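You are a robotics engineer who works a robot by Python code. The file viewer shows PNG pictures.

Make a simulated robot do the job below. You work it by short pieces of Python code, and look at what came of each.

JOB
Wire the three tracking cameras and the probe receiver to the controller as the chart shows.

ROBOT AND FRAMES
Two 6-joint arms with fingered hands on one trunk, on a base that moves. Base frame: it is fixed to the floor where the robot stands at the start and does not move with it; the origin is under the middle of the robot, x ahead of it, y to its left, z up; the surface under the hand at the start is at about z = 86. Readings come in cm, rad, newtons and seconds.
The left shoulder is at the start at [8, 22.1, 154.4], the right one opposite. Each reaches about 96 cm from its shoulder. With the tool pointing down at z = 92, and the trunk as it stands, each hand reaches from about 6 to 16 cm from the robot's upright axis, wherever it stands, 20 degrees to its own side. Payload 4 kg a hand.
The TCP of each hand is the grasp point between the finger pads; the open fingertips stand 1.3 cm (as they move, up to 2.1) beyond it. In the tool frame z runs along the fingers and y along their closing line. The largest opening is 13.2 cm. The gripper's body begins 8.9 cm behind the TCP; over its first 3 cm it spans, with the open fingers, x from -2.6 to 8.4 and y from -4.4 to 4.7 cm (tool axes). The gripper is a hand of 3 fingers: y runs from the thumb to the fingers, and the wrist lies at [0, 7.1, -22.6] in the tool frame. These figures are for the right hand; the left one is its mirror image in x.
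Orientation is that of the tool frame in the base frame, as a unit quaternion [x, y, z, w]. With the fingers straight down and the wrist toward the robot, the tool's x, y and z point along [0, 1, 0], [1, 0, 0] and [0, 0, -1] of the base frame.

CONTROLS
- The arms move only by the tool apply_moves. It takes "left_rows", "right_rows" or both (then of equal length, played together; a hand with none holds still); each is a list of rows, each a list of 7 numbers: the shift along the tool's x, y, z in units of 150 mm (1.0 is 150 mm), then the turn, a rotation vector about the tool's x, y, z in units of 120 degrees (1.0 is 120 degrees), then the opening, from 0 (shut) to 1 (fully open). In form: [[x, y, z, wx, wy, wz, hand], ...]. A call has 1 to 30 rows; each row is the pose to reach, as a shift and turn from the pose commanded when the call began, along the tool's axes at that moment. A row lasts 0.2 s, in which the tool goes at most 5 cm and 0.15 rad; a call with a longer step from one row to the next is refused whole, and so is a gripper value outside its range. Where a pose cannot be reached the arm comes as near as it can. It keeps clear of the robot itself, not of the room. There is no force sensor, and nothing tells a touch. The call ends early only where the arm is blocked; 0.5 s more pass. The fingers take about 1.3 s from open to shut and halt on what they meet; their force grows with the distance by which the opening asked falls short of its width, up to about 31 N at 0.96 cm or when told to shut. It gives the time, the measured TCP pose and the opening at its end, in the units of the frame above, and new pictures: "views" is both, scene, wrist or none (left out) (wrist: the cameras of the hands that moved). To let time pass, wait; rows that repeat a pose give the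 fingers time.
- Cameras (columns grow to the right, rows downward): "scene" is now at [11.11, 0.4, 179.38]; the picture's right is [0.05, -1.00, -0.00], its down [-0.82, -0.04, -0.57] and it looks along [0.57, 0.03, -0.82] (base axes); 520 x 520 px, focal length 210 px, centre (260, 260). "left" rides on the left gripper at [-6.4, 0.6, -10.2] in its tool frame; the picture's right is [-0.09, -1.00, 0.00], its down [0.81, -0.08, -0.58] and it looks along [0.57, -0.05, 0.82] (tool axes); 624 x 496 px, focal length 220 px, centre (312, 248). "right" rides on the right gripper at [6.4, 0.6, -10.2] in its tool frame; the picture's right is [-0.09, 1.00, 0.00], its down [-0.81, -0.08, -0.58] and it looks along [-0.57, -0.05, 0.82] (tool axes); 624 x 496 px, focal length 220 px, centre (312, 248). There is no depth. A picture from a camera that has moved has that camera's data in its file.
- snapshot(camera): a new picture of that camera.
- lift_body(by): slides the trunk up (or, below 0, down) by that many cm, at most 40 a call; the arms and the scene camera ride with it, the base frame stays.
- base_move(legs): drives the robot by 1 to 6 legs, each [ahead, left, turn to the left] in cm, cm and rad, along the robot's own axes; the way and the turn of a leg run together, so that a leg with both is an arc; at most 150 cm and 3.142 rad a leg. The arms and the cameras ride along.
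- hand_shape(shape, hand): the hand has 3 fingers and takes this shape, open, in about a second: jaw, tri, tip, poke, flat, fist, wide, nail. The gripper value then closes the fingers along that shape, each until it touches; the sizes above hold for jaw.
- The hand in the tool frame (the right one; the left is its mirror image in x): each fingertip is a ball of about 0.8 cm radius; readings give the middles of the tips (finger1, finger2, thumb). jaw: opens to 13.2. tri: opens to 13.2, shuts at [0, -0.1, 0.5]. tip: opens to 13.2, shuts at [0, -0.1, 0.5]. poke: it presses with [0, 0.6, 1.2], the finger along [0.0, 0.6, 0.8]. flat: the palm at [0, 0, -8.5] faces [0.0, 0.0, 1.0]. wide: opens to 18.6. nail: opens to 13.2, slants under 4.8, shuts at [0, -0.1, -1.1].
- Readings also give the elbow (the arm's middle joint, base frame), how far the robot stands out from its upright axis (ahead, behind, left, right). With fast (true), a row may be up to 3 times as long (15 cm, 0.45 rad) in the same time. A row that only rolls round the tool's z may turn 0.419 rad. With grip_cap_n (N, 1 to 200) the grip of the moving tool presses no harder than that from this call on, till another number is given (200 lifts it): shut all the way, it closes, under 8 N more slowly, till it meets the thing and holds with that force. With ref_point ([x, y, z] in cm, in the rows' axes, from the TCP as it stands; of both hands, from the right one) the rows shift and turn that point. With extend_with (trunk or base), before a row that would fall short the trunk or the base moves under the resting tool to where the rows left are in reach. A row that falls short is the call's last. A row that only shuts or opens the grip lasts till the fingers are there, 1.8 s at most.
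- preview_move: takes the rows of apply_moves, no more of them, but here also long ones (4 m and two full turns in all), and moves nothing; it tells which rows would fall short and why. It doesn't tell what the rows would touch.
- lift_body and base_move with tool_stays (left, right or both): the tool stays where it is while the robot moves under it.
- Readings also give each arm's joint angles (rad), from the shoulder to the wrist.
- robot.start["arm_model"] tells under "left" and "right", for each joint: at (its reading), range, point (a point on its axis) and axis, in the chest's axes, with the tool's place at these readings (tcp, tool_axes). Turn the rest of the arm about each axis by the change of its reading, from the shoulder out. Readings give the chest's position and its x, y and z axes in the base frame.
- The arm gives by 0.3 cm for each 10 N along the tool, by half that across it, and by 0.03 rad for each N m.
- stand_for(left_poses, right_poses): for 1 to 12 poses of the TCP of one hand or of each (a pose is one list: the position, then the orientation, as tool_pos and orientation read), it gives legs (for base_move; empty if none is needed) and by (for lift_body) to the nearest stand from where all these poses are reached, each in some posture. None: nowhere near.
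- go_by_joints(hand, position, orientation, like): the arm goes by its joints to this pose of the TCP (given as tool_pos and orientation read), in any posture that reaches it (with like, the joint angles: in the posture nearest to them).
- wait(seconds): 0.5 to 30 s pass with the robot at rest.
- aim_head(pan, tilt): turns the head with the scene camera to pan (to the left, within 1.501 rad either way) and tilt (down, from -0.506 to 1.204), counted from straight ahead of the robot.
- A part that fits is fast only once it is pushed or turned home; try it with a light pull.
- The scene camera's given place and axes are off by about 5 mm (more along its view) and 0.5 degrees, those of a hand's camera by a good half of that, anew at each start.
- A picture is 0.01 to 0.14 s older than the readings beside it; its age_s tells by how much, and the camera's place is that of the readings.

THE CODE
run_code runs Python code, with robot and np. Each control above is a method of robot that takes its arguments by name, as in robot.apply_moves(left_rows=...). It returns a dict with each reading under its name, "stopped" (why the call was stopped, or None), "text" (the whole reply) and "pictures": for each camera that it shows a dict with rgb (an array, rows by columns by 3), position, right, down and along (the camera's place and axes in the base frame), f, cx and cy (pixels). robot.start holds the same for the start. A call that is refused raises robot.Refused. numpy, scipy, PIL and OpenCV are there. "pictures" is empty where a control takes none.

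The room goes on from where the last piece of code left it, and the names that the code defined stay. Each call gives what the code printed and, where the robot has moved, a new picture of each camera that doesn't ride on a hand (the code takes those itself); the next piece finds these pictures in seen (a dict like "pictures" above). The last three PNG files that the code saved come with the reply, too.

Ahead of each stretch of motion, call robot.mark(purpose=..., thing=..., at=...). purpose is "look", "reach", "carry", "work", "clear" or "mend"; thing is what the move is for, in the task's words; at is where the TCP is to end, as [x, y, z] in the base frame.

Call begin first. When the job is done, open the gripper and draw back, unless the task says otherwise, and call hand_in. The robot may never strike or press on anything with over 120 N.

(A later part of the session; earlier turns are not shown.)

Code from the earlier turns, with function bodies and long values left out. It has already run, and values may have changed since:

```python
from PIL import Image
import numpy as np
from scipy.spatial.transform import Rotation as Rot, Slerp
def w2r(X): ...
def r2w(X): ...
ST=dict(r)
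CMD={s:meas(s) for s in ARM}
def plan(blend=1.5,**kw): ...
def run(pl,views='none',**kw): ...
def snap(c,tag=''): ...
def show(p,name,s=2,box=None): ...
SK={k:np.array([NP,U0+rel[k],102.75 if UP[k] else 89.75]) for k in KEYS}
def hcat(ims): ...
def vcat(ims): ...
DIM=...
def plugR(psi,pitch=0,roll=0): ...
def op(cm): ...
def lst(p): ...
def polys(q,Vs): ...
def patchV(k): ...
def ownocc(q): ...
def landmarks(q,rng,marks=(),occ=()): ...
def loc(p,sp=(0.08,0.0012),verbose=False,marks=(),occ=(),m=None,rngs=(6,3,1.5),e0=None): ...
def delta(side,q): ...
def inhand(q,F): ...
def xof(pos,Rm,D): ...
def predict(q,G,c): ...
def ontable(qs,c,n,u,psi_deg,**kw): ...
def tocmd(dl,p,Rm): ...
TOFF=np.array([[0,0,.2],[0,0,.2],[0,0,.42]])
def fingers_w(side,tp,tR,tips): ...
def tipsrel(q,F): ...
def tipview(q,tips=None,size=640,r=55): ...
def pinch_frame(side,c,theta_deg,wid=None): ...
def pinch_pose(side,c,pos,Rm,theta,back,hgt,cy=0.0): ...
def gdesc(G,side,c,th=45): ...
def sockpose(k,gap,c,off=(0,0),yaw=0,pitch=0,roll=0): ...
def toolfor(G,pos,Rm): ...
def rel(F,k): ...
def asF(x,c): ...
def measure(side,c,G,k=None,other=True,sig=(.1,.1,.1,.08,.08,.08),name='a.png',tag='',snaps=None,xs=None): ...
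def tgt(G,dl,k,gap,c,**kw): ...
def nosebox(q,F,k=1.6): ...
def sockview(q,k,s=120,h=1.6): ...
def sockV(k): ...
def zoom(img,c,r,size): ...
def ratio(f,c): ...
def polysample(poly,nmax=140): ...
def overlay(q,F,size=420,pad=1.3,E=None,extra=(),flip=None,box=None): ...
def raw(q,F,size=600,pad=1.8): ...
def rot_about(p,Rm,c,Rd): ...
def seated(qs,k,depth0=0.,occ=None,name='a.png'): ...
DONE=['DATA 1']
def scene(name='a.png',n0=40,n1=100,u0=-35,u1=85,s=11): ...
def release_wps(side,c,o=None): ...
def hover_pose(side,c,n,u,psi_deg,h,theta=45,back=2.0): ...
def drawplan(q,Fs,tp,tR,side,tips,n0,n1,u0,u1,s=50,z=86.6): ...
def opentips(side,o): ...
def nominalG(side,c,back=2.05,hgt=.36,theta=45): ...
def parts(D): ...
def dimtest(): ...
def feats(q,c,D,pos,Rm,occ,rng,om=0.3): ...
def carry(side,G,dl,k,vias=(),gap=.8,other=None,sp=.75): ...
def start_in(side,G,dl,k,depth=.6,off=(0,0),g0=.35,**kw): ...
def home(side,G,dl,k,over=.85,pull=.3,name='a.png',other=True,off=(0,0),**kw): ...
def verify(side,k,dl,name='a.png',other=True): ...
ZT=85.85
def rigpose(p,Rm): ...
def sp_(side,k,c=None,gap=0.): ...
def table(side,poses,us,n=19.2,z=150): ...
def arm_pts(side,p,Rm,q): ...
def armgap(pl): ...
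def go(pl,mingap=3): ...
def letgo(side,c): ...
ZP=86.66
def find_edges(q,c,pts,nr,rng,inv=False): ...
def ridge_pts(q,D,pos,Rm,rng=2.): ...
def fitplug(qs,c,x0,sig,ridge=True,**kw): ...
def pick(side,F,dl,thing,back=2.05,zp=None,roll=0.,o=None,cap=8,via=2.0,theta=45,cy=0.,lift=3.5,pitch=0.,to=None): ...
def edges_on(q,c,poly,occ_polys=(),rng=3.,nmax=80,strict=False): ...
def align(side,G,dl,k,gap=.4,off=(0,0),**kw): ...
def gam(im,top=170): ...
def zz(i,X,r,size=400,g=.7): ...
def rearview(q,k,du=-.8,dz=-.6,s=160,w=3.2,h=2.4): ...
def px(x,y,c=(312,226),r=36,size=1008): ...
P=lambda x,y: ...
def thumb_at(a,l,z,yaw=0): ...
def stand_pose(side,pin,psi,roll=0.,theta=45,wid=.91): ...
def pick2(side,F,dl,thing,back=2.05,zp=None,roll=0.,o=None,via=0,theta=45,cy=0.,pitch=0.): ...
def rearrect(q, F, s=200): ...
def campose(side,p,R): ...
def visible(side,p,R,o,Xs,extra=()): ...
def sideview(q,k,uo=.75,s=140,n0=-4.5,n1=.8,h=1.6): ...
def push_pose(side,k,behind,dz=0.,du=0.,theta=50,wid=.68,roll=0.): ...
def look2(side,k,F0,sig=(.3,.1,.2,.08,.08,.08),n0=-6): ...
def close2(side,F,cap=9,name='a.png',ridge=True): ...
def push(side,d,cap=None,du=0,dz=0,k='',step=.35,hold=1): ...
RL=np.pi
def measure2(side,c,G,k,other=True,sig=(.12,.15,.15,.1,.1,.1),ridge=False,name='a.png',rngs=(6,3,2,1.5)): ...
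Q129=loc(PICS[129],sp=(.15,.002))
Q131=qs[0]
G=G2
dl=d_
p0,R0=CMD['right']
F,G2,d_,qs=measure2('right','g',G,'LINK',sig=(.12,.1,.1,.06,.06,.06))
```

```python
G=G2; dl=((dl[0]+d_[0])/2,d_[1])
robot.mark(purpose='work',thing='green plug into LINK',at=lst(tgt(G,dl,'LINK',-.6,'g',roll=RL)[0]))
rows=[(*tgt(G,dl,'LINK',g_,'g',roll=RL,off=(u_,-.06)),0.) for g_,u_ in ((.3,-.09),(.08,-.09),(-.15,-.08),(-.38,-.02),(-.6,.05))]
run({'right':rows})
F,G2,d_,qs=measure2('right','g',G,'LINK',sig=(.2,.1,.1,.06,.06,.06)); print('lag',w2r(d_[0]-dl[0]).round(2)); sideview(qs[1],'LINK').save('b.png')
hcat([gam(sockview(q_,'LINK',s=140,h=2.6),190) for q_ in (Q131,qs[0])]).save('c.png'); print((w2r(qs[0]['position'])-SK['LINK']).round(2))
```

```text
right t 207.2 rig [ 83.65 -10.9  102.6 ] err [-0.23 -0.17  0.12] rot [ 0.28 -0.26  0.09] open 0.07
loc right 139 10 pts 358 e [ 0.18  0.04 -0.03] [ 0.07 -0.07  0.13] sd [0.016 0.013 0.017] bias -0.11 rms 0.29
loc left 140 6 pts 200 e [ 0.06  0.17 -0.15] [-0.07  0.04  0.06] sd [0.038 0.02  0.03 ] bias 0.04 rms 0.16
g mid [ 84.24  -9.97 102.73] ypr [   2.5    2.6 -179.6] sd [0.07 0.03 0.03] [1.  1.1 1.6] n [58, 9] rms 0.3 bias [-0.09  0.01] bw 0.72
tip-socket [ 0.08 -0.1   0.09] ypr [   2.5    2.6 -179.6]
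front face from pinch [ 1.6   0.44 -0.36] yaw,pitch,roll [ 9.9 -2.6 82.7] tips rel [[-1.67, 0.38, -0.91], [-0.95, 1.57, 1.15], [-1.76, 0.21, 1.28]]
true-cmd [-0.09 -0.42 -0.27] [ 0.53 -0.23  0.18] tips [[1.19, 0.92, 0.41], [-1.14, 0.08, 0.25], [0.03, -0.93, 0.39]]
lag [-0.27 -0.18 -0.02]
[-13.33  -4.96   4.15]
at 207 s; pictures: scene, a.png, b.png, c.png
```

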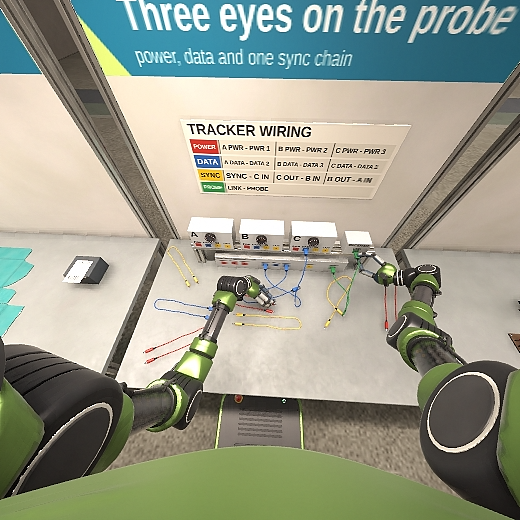

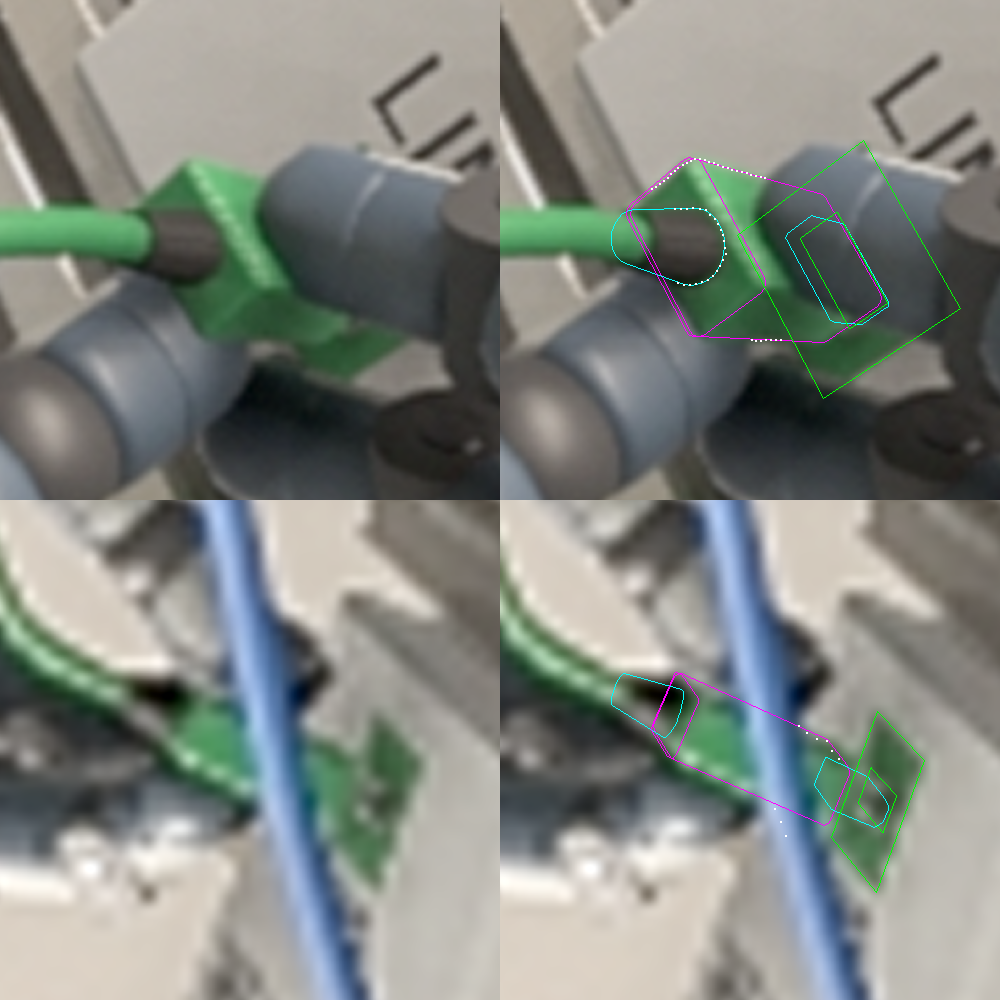

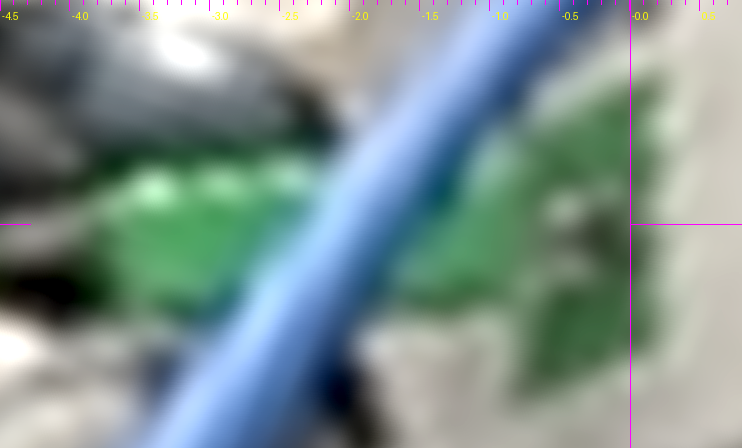

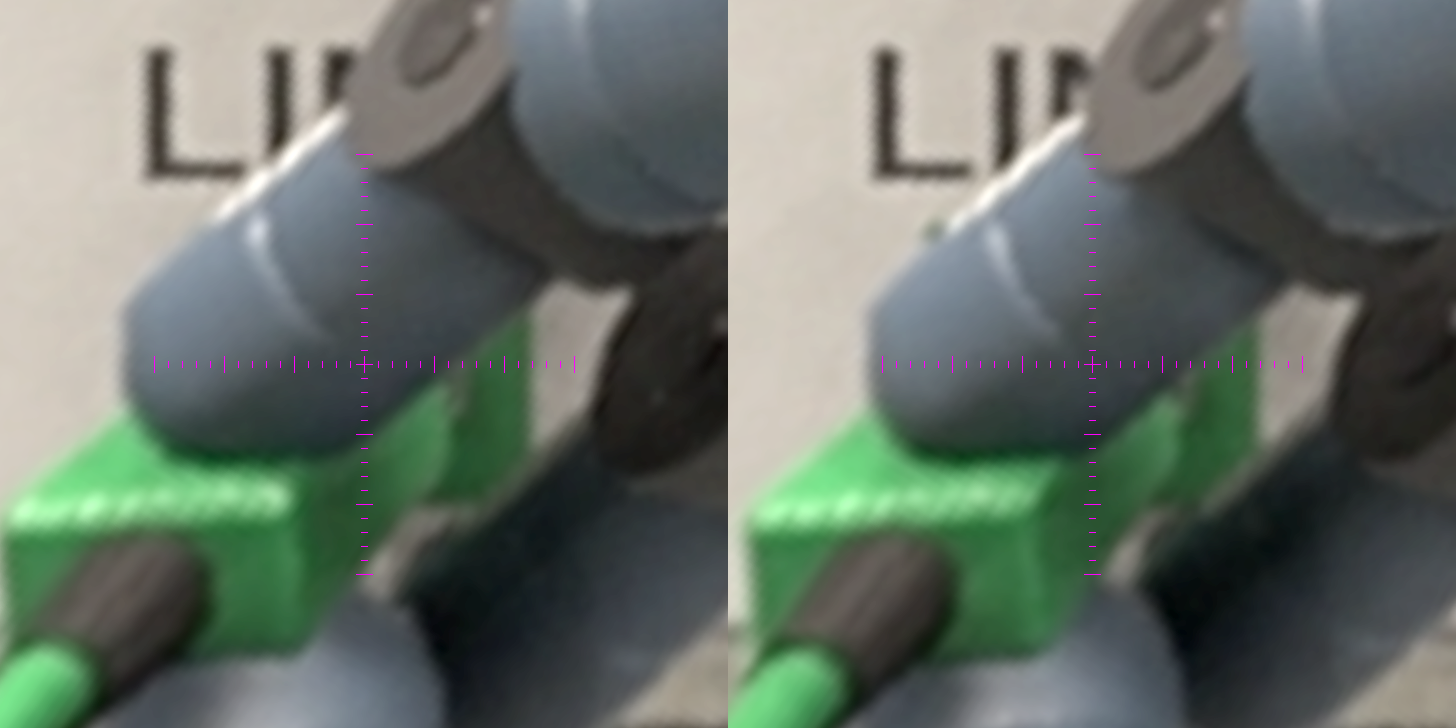

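```python
p0,R0=CMD['right']
robot.mark(purpose='work',thing='green plug in LINK: press home',at=lst(p0+r2w([1.2,.3,0])))
run({'right':[(p0+r2w(d),R0,0.) for d in ([0,.08,0],[.3,.2,0],[.6,.3,0],[.9,.35,0],[1.2,.38,0],[1.2,.38,0])]},grip_cap_n=20)
F['x'][0]+=.4
q=loc(snap('right'),sp=(.15,.002)); oc=ownocc(q); q2=loc(snap('left'),sp=(.15,.002),occ=oc); qs=[q,q2]
F=fitplug(qs,'g',F['x'],[.3,.1,.1,.06,.06,.06],occ=[oc,oc+ownocc(q2)],sb=.2,rngs=(5,3,2,1.5),ridge=False); print(rel(F,'LINK'),tipsrel(q,F).round(2).tolist(),'lag',w2r(delta('right',q)[0]-dl[0]).round(2),q['st']['right_fingertips'])
vcat([hcat([raw(q_,F,500),overlay(q_,F,500,pad=1.8,E=E)]) for q_,E in zip(qs,F['E'])]).save('a.png'); sideview(q2,'LINK').save('b.png')
hcat([gam(sockview(q_,'LINK',s=140,h=2.6),190) for q_ in (Q131,qs[0])]).save('c.png')
```

```text
right t 208.7 rig [ 84.48 -10.66 102.55] err [-0.61 -0.31  0.07] rot [ 0.43 -0.3   0.04] open 0.06
g mid [ 84.51 -10.15 102.84] ypr [  -5.2   -1.6 -179.2] sd [0.09 0.04 0.04] [0.8 0.8 1.4] n [53, 1] rms 0.3 bias [-0.13  0.29] bw 0.71
('tip-socket', array([ 0.35, -0.58,  0.03]), 'ypr', array([  -5.2,   -1.6, -179.2])) [[-1.22, -0.02, -0.8], [-0.27, 1.05, 1.37], [-1.06, -0.05, 1.28]] lag [-0.7  -0.34 -0.01] [[1.19, 0.92, 0.41], [-1.19, -0.11, 0.21], [-0.05, -0.75, 0.36]]
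at 209 s; pictures: scene, a.png, b.png, c.png
```

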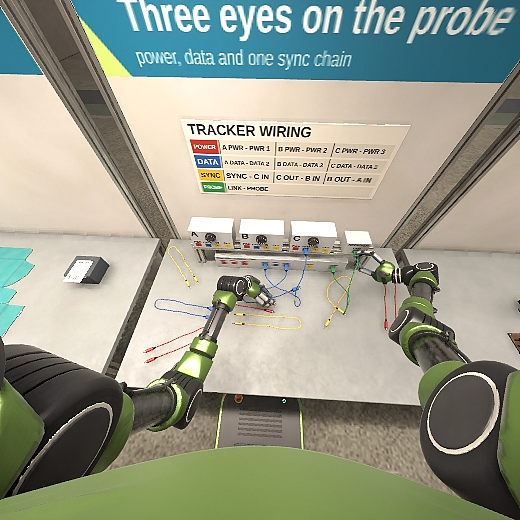

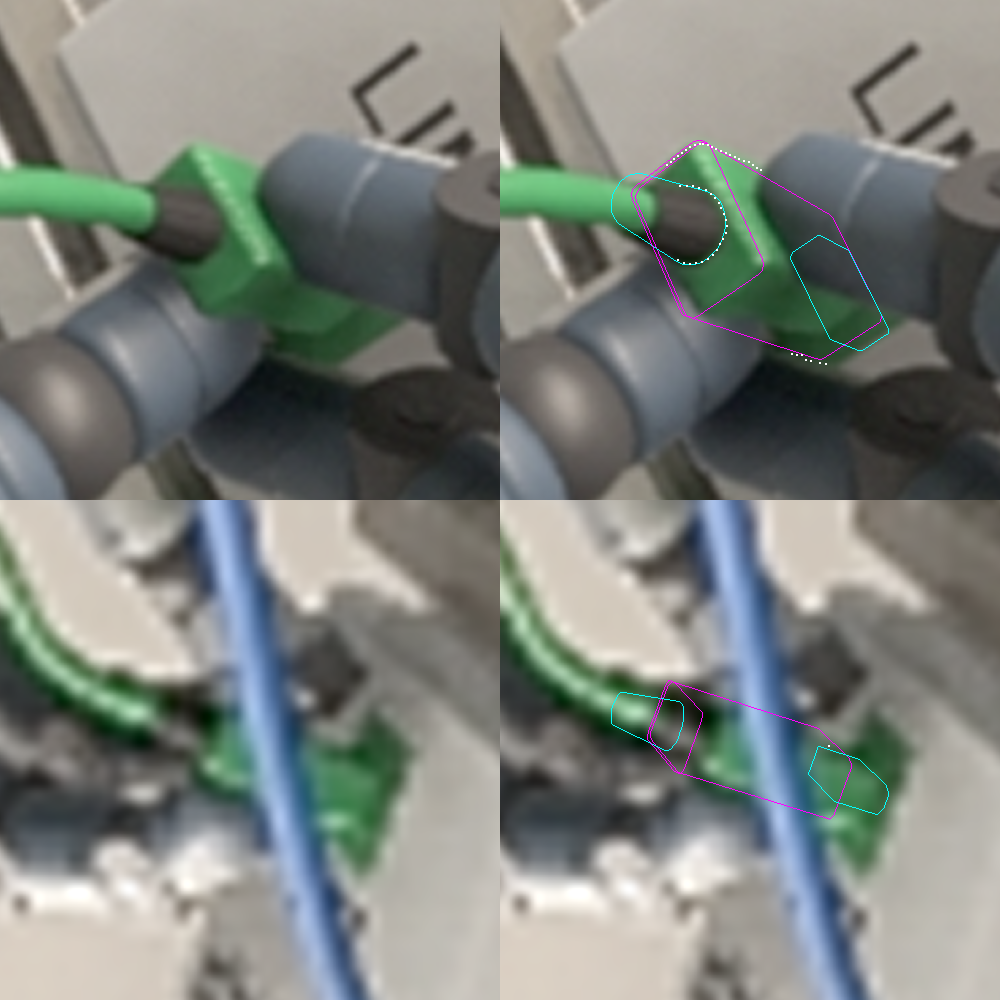

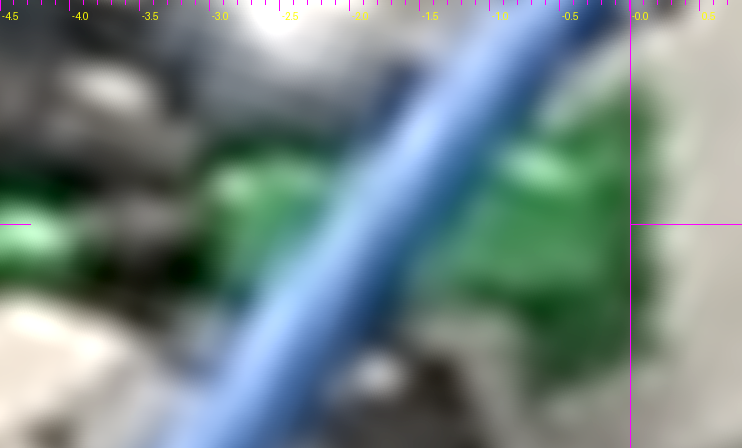

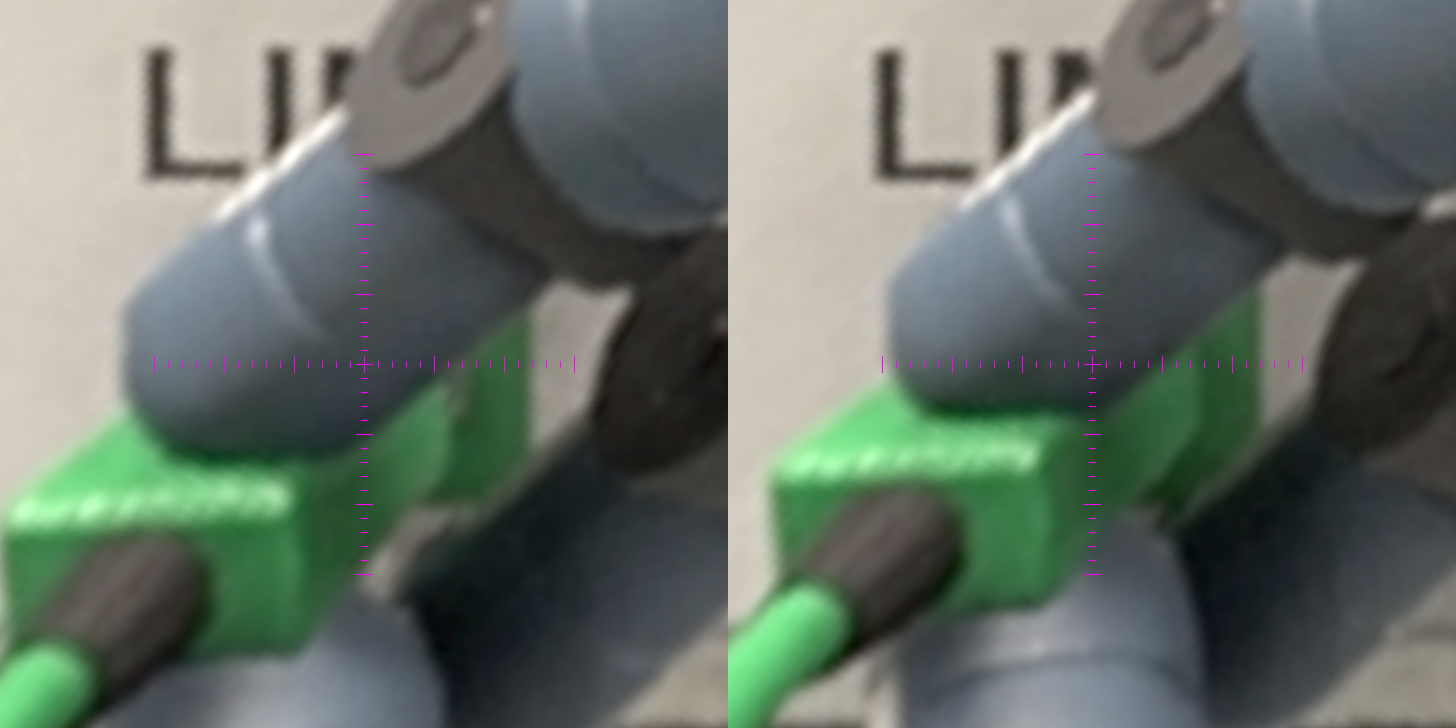

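```python
p0,R0=CMD['right']
robot.mark(purpose='work',thing='green plug in LINK: press home and light pull',at=lst(p0+r2w([-1.1,-.45,0])))
run({'right':[(p0+r2w(d),R0,0.) for d in ([.28,.1,0],[.28,.1,0],[-.2,-.08,0],[-.7,-.3,0],[-1.12,-.45,0])]})
q=loc(snap('right'),sp=(.15,.002)); oc=ownocc(q); q2=loc(snap('left'),sp=(.15,.002),occ=oc); qs=[q,q2]
print('lag',w2r(delta('right',q)[0]-dl[0]).round(2),q['st']['right_fingertips'],(w2r(q['position'])-SK['LINK']).round(2)); sideview(q2,'LINK').save('b.png')
gam(sockview(q,'LINK',s=140,h=2.6),190).save('c.png')
qsn=scene('a.png',n0=40,n1=100,u0=-35,u1=85,s=11)
```

```text
right t 210.6 rig [ 84.32 -10.68 102.45] err [ 0.35  0.12 -0.03] rot [ 0.19 -0.4  -0.07] open 0.0
lag [ 0.25  0.1  -0.05] [[1.22, 1.02, 0.57], [-1.26, 0.05, 0.18], [0.04, -0.71, 0.24]] [-12.74  -4.74   4.1 ]
at 211 s; pictures: scene, b.png, c.png, a.png
```

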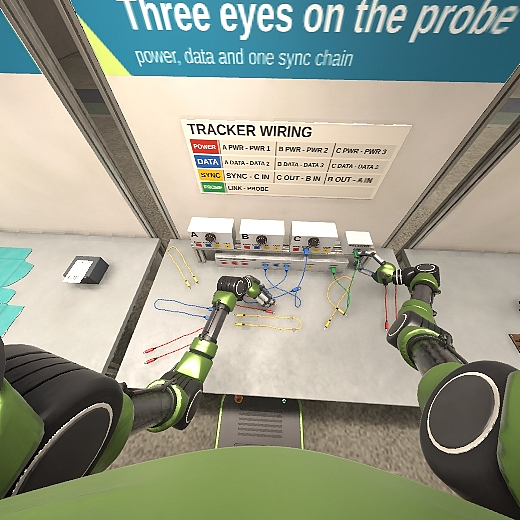

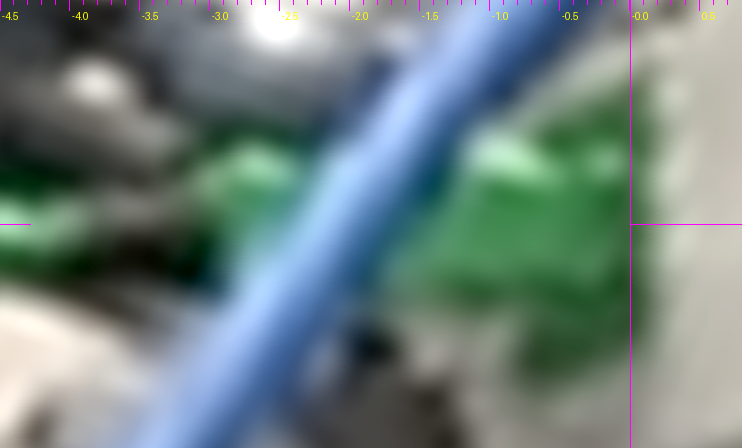

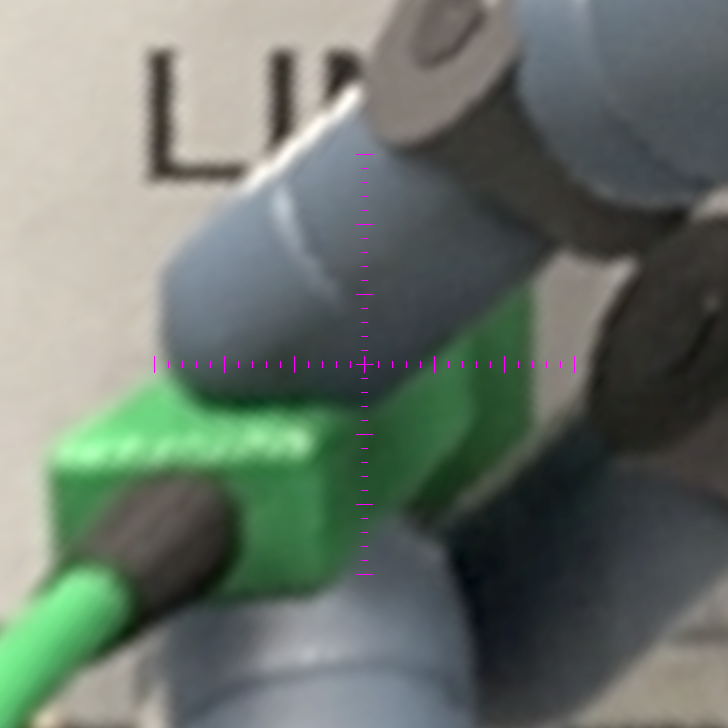

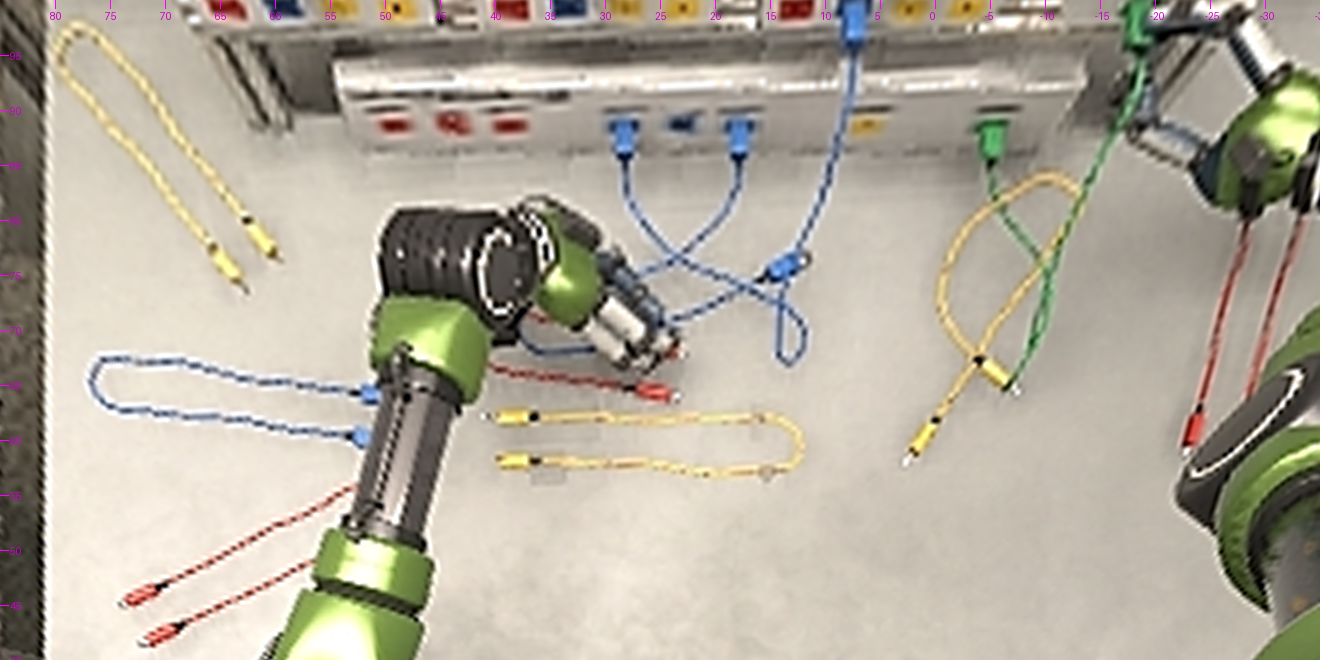

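```python
DONE.append('LINK')
def wait_pose(side,n,u,z,psi,theta=45):
    M,dy=pinch_frame(side,'r',theta); sx=1 if side=='right' else -1; tR=plugR(np.radians(psi))@M.T; return r2w([n,u,z])-tR@np.array([sx*.6,0,.77]),tR
Xs=[r2w(SK[k]+[-d,0,0]) for k in ('PWR 2','B PWR','B DATA') for d in (0,1.5)]
for n_,u_,z_ in ((66,8,93),(66,8,97)):
  for psi in (50,58,66,74):
    for th in (45,55):
        hp,hR=wait_pose('right',n_,u_,z_,psi,th); v=visible('right',hp,hR,2.,Xs); print(n_,z_,psi,th,v[0][0],v[0][2],v[1])
ql=loc(snap('left','hover'),sp=(.15,.002),verbose=True)
FR=ontable([ql],'r',68.3,24.7,-102,dims=[.15,.08,.01]); FR2=ontable([ql],'r',64.5,25.3,-100,dims=[.15,.08,.01])
vcat([hcat([raw(ql,F_,450,pad=1.4),overlay(ql,F_,450,pad=1.4,E=F_['E'][0])]) for F_ in (FR,FR2)]).save('a.png')
```

```text
66 93 50 45 [411.0, 227.0] [421.0, 295.0] [-2.3, 3.3, -22.9, -29.5, -23.1, -17.8]
66 93 50 55 [396.0, 198.0] [406.0, 264.0] [14.4, 20.0, -18.5, -24.2, -10.1, -8.4]
66 93 58 45 [386.0, 239.0] [396.0, 304.0] [-19.9, -20.2, -15.1, -21.2, -0.1, -6.1]
66 93 58 55 [372.0, 211.0] [382.0, 274.0] [-3.9, 0.2, -17.6, -12.5, -6.2, -11.9]
66 93 66 45 [363.0, 250.0] [372.0, 313.0] [-5.0, -0.8, 9.5, 3.6, 23.5, 17.5]
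66 93 66 55 [349.0, 223.0] [360.0, 284.0] [-12.3, -16.9, 3.1, -2.6, 16.4, 10.6]
66 93 74 45 [341.0, 260.0] [349.0, 322.0] [-5.0, -9.8, 33.5, 27.6, 46.8, 40.6]
66 93 74 55 [328.0, 234.0] [339.0, 294.0] [8.1, 3.1, 24.2, 19.5, 36.1, 31.4]
66 97 50 45 [402.0, 211.0] [411.0, 275.0] [6.9, 12.6, -15.6, -21.7, -14.2, -8.7]
66 97 50 55 [387.0, 182.0] [396.0, 246.0] [28.1, 32.9, -22.9, -21.3, -7.7, -13.4]
66 97 58 45 [378.0, 224.0] [387.0, 285.0] [-14.2, -9.9, -18.1, -17.3, -3.6, -9.6]
66 97 58 55 [364.0, 196.0] [373.0, 257.0] [8.9, 13.4, -7.3, -4.5, -12.8, -14.4]
66 97 66 45 [356.0, 235.0] [364.0, 294.0] [-4.7, -9.5, 6.1, 0.3, 19.5, 13.6]
66 97 66 55 [342.0, 208.0] [352.0, 267.0] [-7.0, -3.9, -5.3, -10.0, 6.4, 1.6]
66 97 74 45 [334.0, 245.0] [341.0, 303.0] [-1.8, -2.8, 29.7, 23.7, 41.9, 36.2]
66 97 74 55 [321.0, 219.0] [331.0, 277.0] [7.7, 2.8, 14.3, 9.5, 25.6, 20.5]
loc left 146 6 pts 211 e [ 0.11  0.12 -0.22] [-0.08 -0.04  0.03] sd [0.032 0.01  0.023] bias 0.03 rms 0.12
r mid [68.36 24.97 86.4 ] ypr [-103.9   -0.2    0. ] sd [0.01 0.03 0.01] [0.3 0.3 0.1] n [141] rms 0.23 bias [-0.17  0.  ] bw 0.75 dims 2.77 1.14 1.14
r mid [64.57 25.65 86.4 ] ypr [-100.3   -0.     0. ] sd [0.01 0.03 0.01] [0.1 0.3 0.1] n [144] rms 0.15 bias [-0.11  0.  ] bw 0.73 dims 2.75 1.15 1.15
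at 211 s; pictures: a.png
```

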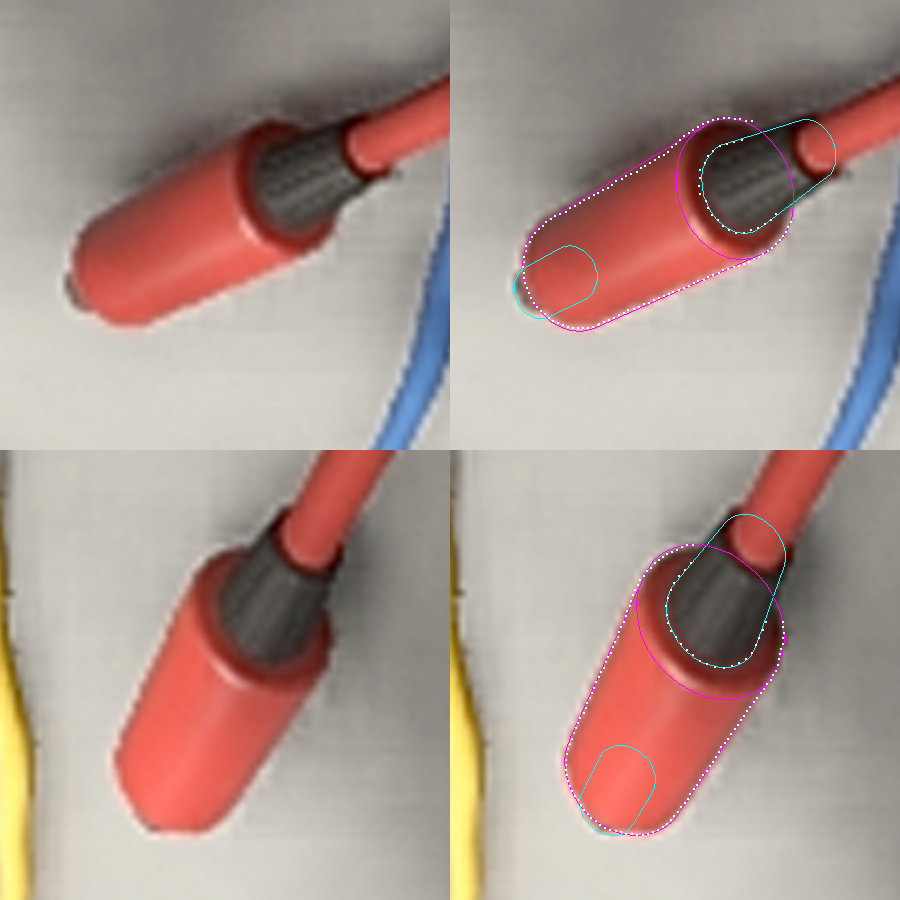

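```python
DIM['r'].update(L=2.77,w=1.14,h=1.14)
FR=ontable([ql],'r',68.36,24.97,-104); dlL=delta('left',ql); print(w2r(dlL[0]).round(2))
p0,R0=CMD['right']; p0=p0+r2w([.25,.1,0])
robot.mark(purpose='clear',thing='green plug in LINK',at=lst(p0+r2w([-3,-3,0])))
run({'right':[(p0,R0,op(1.3))]})
hp,hR=wait_pose('right',66,8,95,76,55); Rm_=Slerp([0,1],Rot.from_matrix([R0,hR]))([.25,.75]).as_matrix()
wr=[(p0+r2w([-.4,-.3,0]),R0,op(1.5),.45),(p0+r2w([-2.5,-3,0]),R0,op(2.),.6),(r2w([70,-15,106]),Rm_[0],op(2.)),(r2w([63,-2,102]),Rm_[1],op(2.)),(hp,hR,op(2.),.8)]
pin=FR['pos']-FR['R'][:,0]*2.1; pin[2]=ZT+.98
gp,gR=tocmd(dlL,*pinch_pose('left','r',pin,plugR(FR['x'][3],0,np.radians(1.5)),45,0,0))
wl=[(gp+[0,0,1.6],gR,op(1.7),.25),(gp,gR,op(1.7),.12)]
robot.mark(purpose='reach',thing='red power plug (left hand); right hand towards the yellow cord',at=lst(gp))
pl=plan(right=wr,left=wl)
if go(pl,3) is not None:
    qp=loc(snap('left','pre'),sp=(.15,.002),verbose=True); Fp=ontable([ql,qp],'r',*FR['x'][:2],np.degrees(FR['x'][3])); t_=tipsrel(qp,Fp); print(t_.round(2).tolist())
    hcat([raw(qp,Fp,500,pad=1.8),overlay(qp,Fp,500,pad=1.8,E=Fp['E'][1])]).save('a.png')
    qr=loc(snap('right','wait'),sp=(.15,.002),verbose=True); show(qr,'b.png',2)
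```

```text
r mid [68.36 25.   86.42] ypr [-103.9   -0.2    0. ] sd [0.01 0.03 0.01] [0.2 0.2 0.1] n [141] rms 0.23 bias [-0.16  0.  ] bw 0.75
[ 0.29 -0.09 -0.14]
right t 211.5 rig [ 84.36 -10.67 102.46] err [ 0.14  0.03 -0.02] rot [ 0.31 -0.24 -0.11] open 1.05
right rows 19 min margin [1.   0.94 0.68 1.96 0.06 0.4 ] max step 0.16 end q [ 0.39 -0.21  0.    1.86  0.62 -1.08 -2.6 ]
left rows 19 min margin [1.62 1.15 0.98 2.41 1.09 0.41] max step 0.02 end q [-0.22  0.01  0.    1.47  0.45 -0.84 -2.59]
arm gap 16.1
right t 216.5 rig [66.34  7.78 96.02] err [0.18 0.16 0.14] rot [-0.02  0.15 -0.05] open 2.0
left t 216.5 rig [68.53 25.9  88.  ] err [ 0.02 -0.01  0.1 ] rot [-0.18 -0.19  0.11] open 1.71
loc left 147 6 pts 164 e [ 0.04  0.11 -0.12] [-0.03  0.01 -0.1 ] sd [0.057 0.025 0.023] bias 0.07 rms 0.18
r mid [68.35 25.01 86.43] ypr [-103.7   -0.2    0. ] sd [0.   0.02 0.01] [0.2 0.2 0.1] n [141, 109] rms 0.26 bias [-0.15  0.  ] bw 0.75
[[-1.91, -1.77, 0.66], [-0.54, -0.86, 2.26], [-2.39, 1.6, 0.49]]
loc right 148 9 pts 233 e [0.07 0.1  0.1 ] [0.   0.03 0.03] sd [0.021 0.024 0.038] bias -0.1 rms 0.21
at 216 s; pictures: scene, a.png, b.png
```

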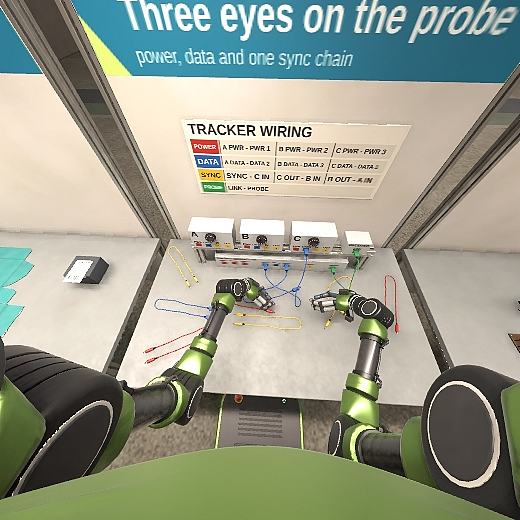

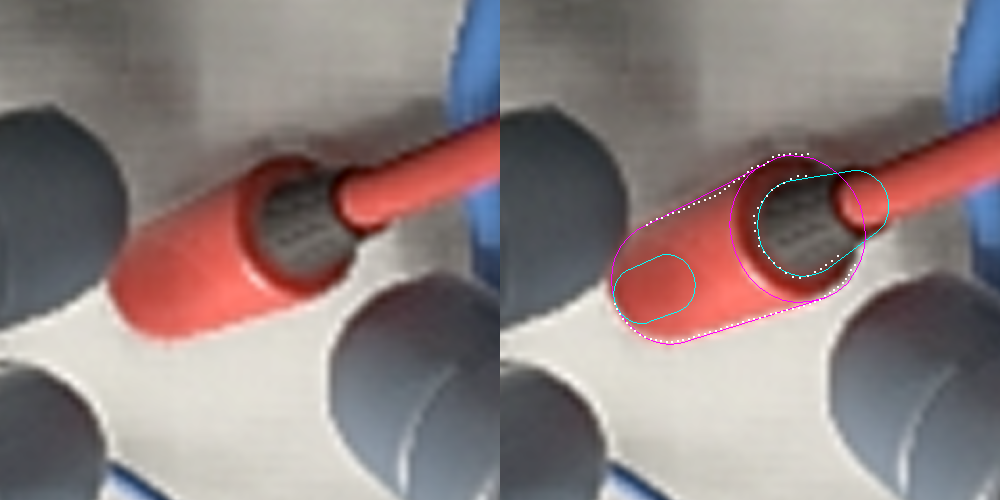

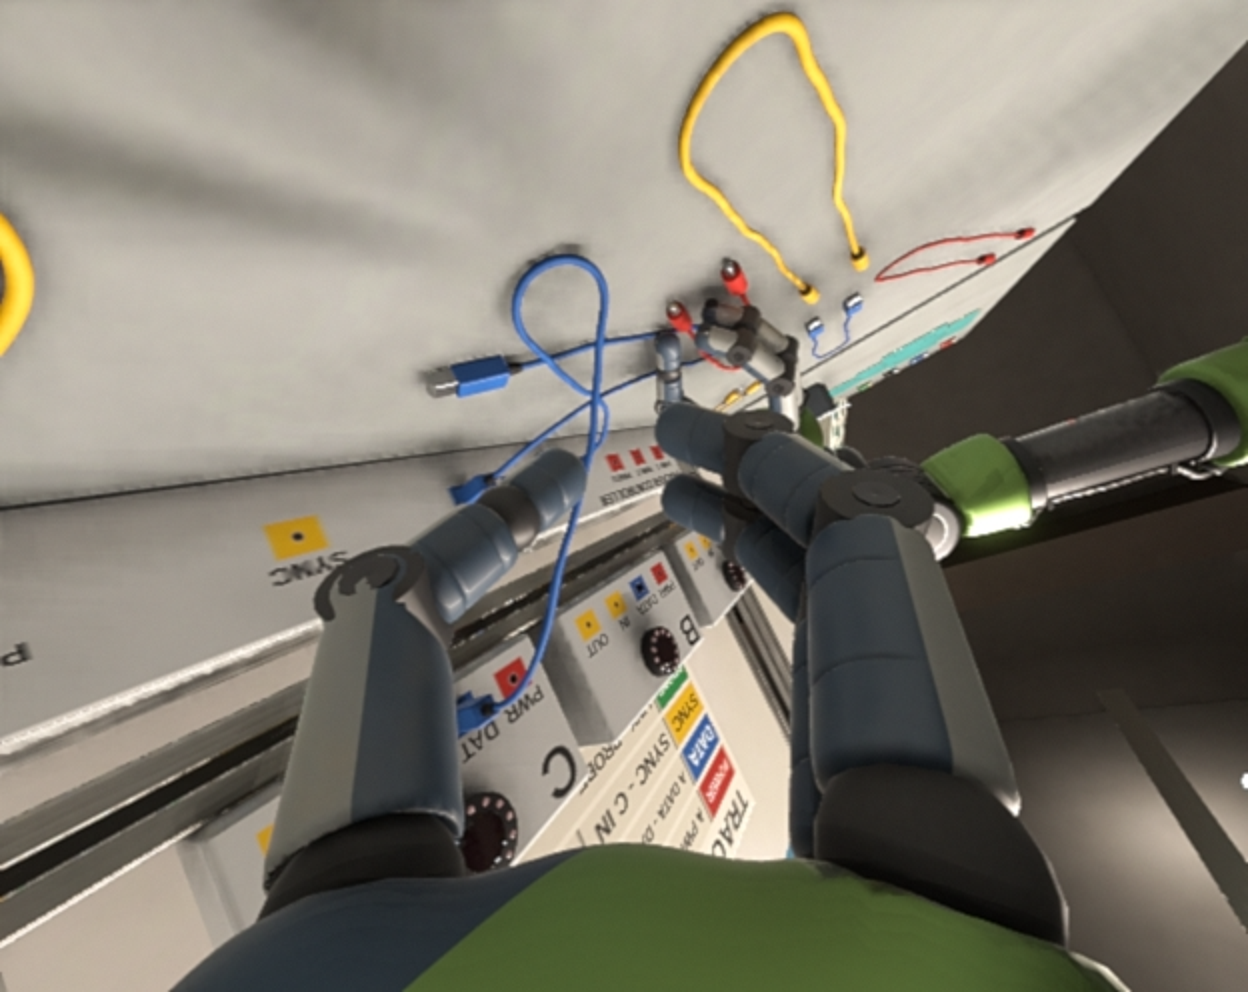

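```python
gp,gR=CMD['left']
run({'left':[(gp+[0,0,-.13],gR,op(1.5))]})
Fc,GL,qc=close2('left',Fp,cap=8); print(w2r(delta('left',qc)[0]).round(2))
```

```text
left t 217.3 rig [68.6  25.97 87.93] err [0.1  0.06 0.16] rot [-0.18 -0.19  0.11] open 1.46
left t 218.6 rig [68.49 25.91 87.76] err [-0.01  0.   -0.01] rot [-0.12 -0.1   0.07] open 0.02
r mid [68.11 25.04 86.46] ypr [-102.8   -0.     0. ] sd [0.01 0.08 0.03] [0.5 0.4 0.1] n [68] rms 0.29 bias [-0.01  0.  ] bw 0.73
[[-1.2, 1.13, 0.66], [1.25, 0.14, 0.47], [-0.04, -1.02, 0.46]] tips rel plug [[-2.08, -1.18, 0.32], [-1.04, 0.78, 1.77], [-2.08, 1.26, 0.45]]
front face from pinch [ 2.15 -0.06 -0.46] yaw,pitch,roll [ 1.2 -0.3 -1.5]
[ 0.13 -0.01  0.08]
at 219 s; pictures: scene, a.png
```

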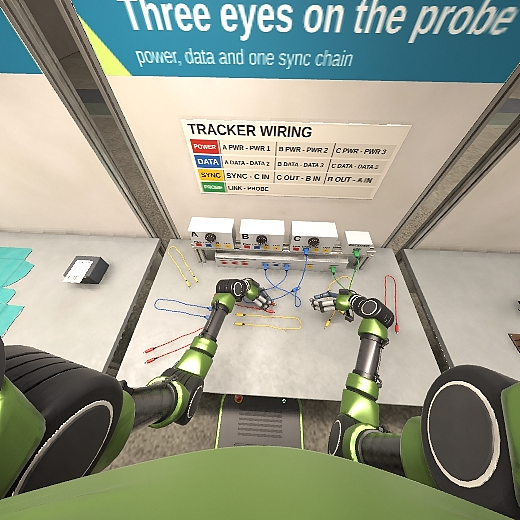

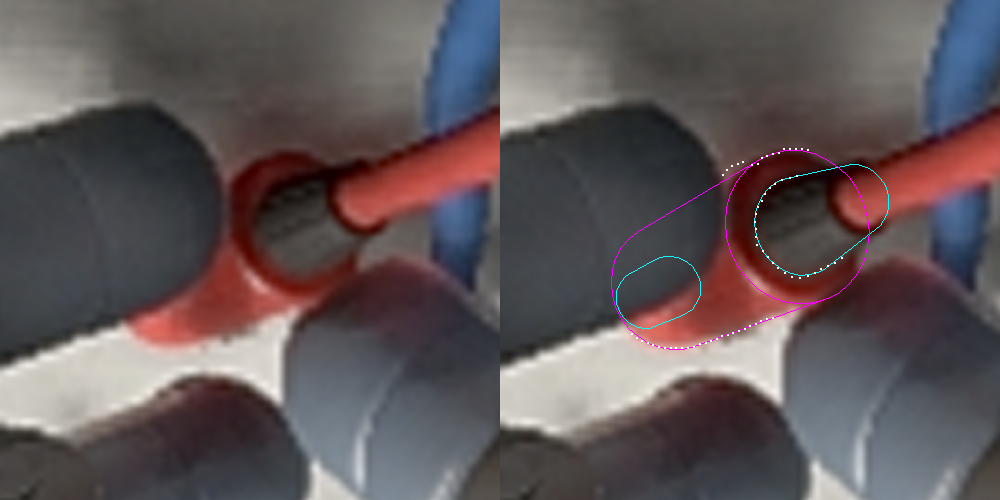

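```python
gp,gR=CMD['left']
robot.mark(purpose='carry',thing='red plug to PWR 2',at=lst(r2w(SK['PWR 2']+[-4,0,1])))
run(plan(blend=1.,left=[(gp+r2w([.3,1.,4]),gR,0.,.35)]))
F,GL2,dlL,qs=measure2('left','r',GL,None,other=True,sig=(.08,.15,.15,.1,.1,.1))
```

```text
left t 219.9 rig [68.82 26.87 91.73] err [ 0.01 -0.04 -0.04] rot [-0.07 -0.01  0.02] open 0.02
loc left 150 5 pts 190 e [ 0.14  0.02 -0.1 ] [-0.11  0.1  -0.01] sd [0.041 0.016 0.038] bias 0.05 rms 0.18
loc right 151 9 pts 232 e [-0.    0.19  0.08] [-0.08  0.03  0.06] sd [0.023 0.027 0.041] bias -0.11 rms 0.19
r mid [68.34 25.99 90.34] ypr [-103.2    1.6   -0. ] sd [0.01 0.08 0.03] [0.5 0.5 0. ] n [56, 11] rms 0.21 bias [-0.03  0.19] bw 0.72
front face from pinch [ 2.25 -0.08 -0.4 ] yaw,pitch,roll [ 0.8  1.4 -1.5] tips rel [[-2.31, -1.11, 0.23], [-1.24, 0.9, 1.75], [-2.17, 1.09, 0.68]]
true-cmd [ 0.09  0.03 -0.06] [-0.16  0.02  0.04] tips [[-1.33, 0.98, 0.63], [1.21, -0.01, 0.37], [0.03, -0.8, 0.29]]
at 220 s; pictures: scene, a.png
```

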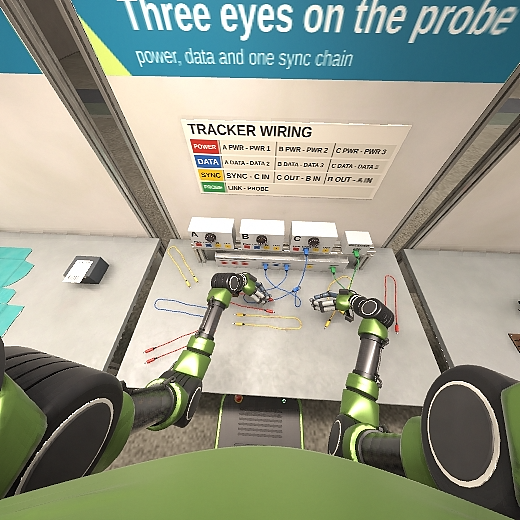

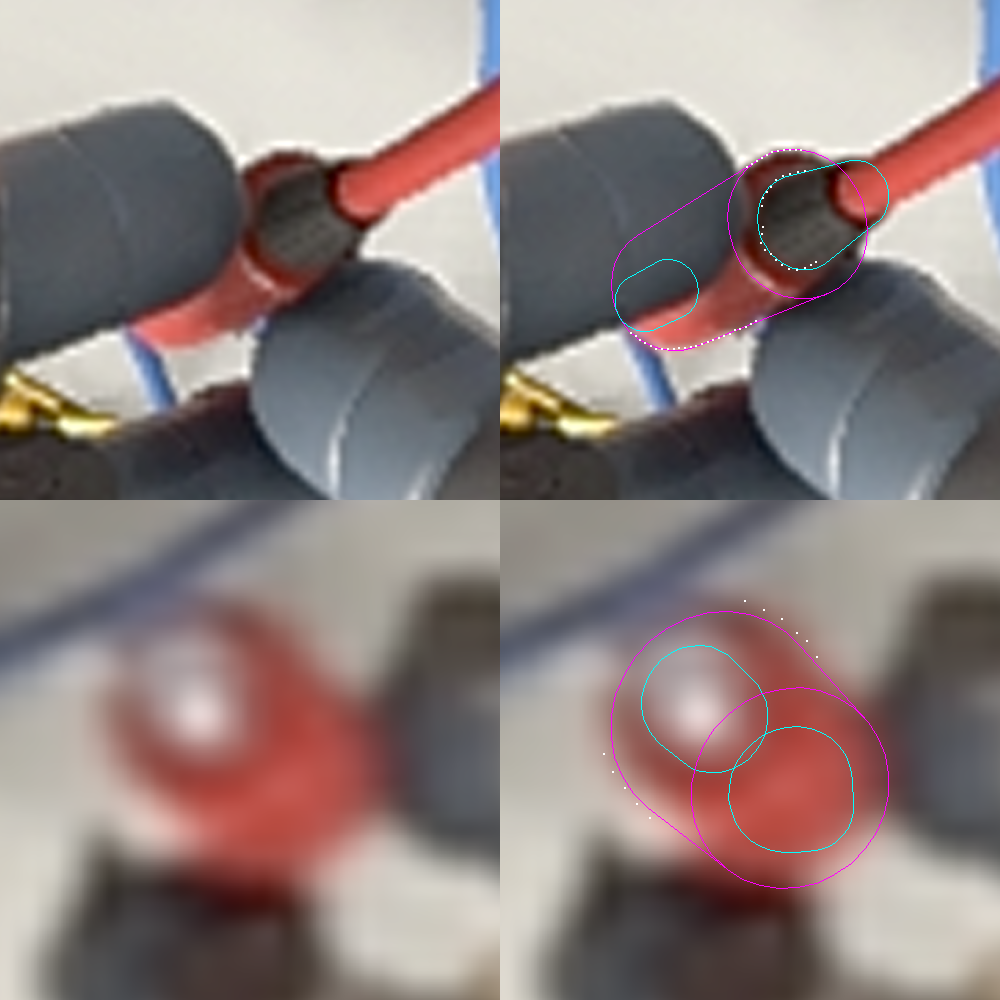

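```python
import inspect
print(DIM, TOFF, ZP)
print(robot.snapshot(camera='left')['text'])
```

```text
{'b': {'L': 2.72, 'w': 1.43, 'h': 1.22, 'nl': 1.29, 'nw': 1.17, 'nh': 0.8, 'box': True, 'ct': 0.15, 'hw': 1.26, 'hh': 0.88, 'bw': 0.73}, 'g': {'L': 2.78, 'w': 1.5, 'h': 0.93, 'nl': 0.87, 'nw': 1.2, 'nh': 0.45, 'box': True, 'hw': 1.32, 'hh': 0.56, 'ct': 0.12, 'bw': 0.73}, 'r': {'L': 2.77, 'w': 1.14, 'h': 1.14, 'nl': 0.95, 'nw': 0.55, 'nh': 0.55, 'box': False, 'hw': 0.64, 'hh': 0.64, 'ct': 0.2}, 'y': {'L': 2.78, 'w': 1.0, 'h': 1.0, 'nl': 1.4, 'nw': 0.35, 'nh': 0.35, 'box': False, 'hw': 0.44, 'hh': 0.44, 'ct': 0.15}} [[0.   0.   0.2 ]
 [0.   0.   0.2 ]
 [0.   0.   0.42]] 86.66
taken
at 220 s; pictures: none, as the robot has not moved
```

```python
F,G2,dlL,qs=measure2('left','r',GL2,None,other=True)
print(ST['left_opening'],ST['left_fingertips'], ST['time_s'])
q=scene('b.png')
Image.fromarray(qs[0]['rgb']).resize((1248,992)).save('c.png')
```

```text
loc left 152 5 pts 190 e [ 0.14  0.02 -0.12] [-0.11  0.06 -0.01] sd [0.039 0.015 0.035] bias 0.05 rms 0.17
loc right 153 9 pts 231 e [-0.02  0.19  0.08] [-0.09  0.04  0.04] sd [0.022 0.026 0.044] bias -0.11 rms 0.2
r mid [68.35 25.99 90.33] ypr [-103.4    1.7    0. ] sd [0.01 0.08 0.03] [0.5 0.5 0. ] n [58, 10] rms 0.23 bias [0.  0.2] bw 0.73
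front face from pinch [ 2.25 -0.08 -0.4 ] yaw,pitch,roll [ 0.5  1.5 -1.5] tips rel [[-2.3, -1.11, 0.23], [-1.24, 0.9, 1.75], [-2.17, 1.08, 0.68]]
true-cmd [ 0.1   0.03 -0.07] [-0.16 -0.02  0.05] tips [[-1.33, 0.98, 0.63], [1.21, -0.01, 0.37], [0.03, -0.8, 0.29]]
0.02 [[-1.33, 0.98, 0.63], [1.21, -0.01, 0.37], [0.03, -0.8, 0.29]] 219.9
at 220 s; pictures: a.png, b.png, c.png
```

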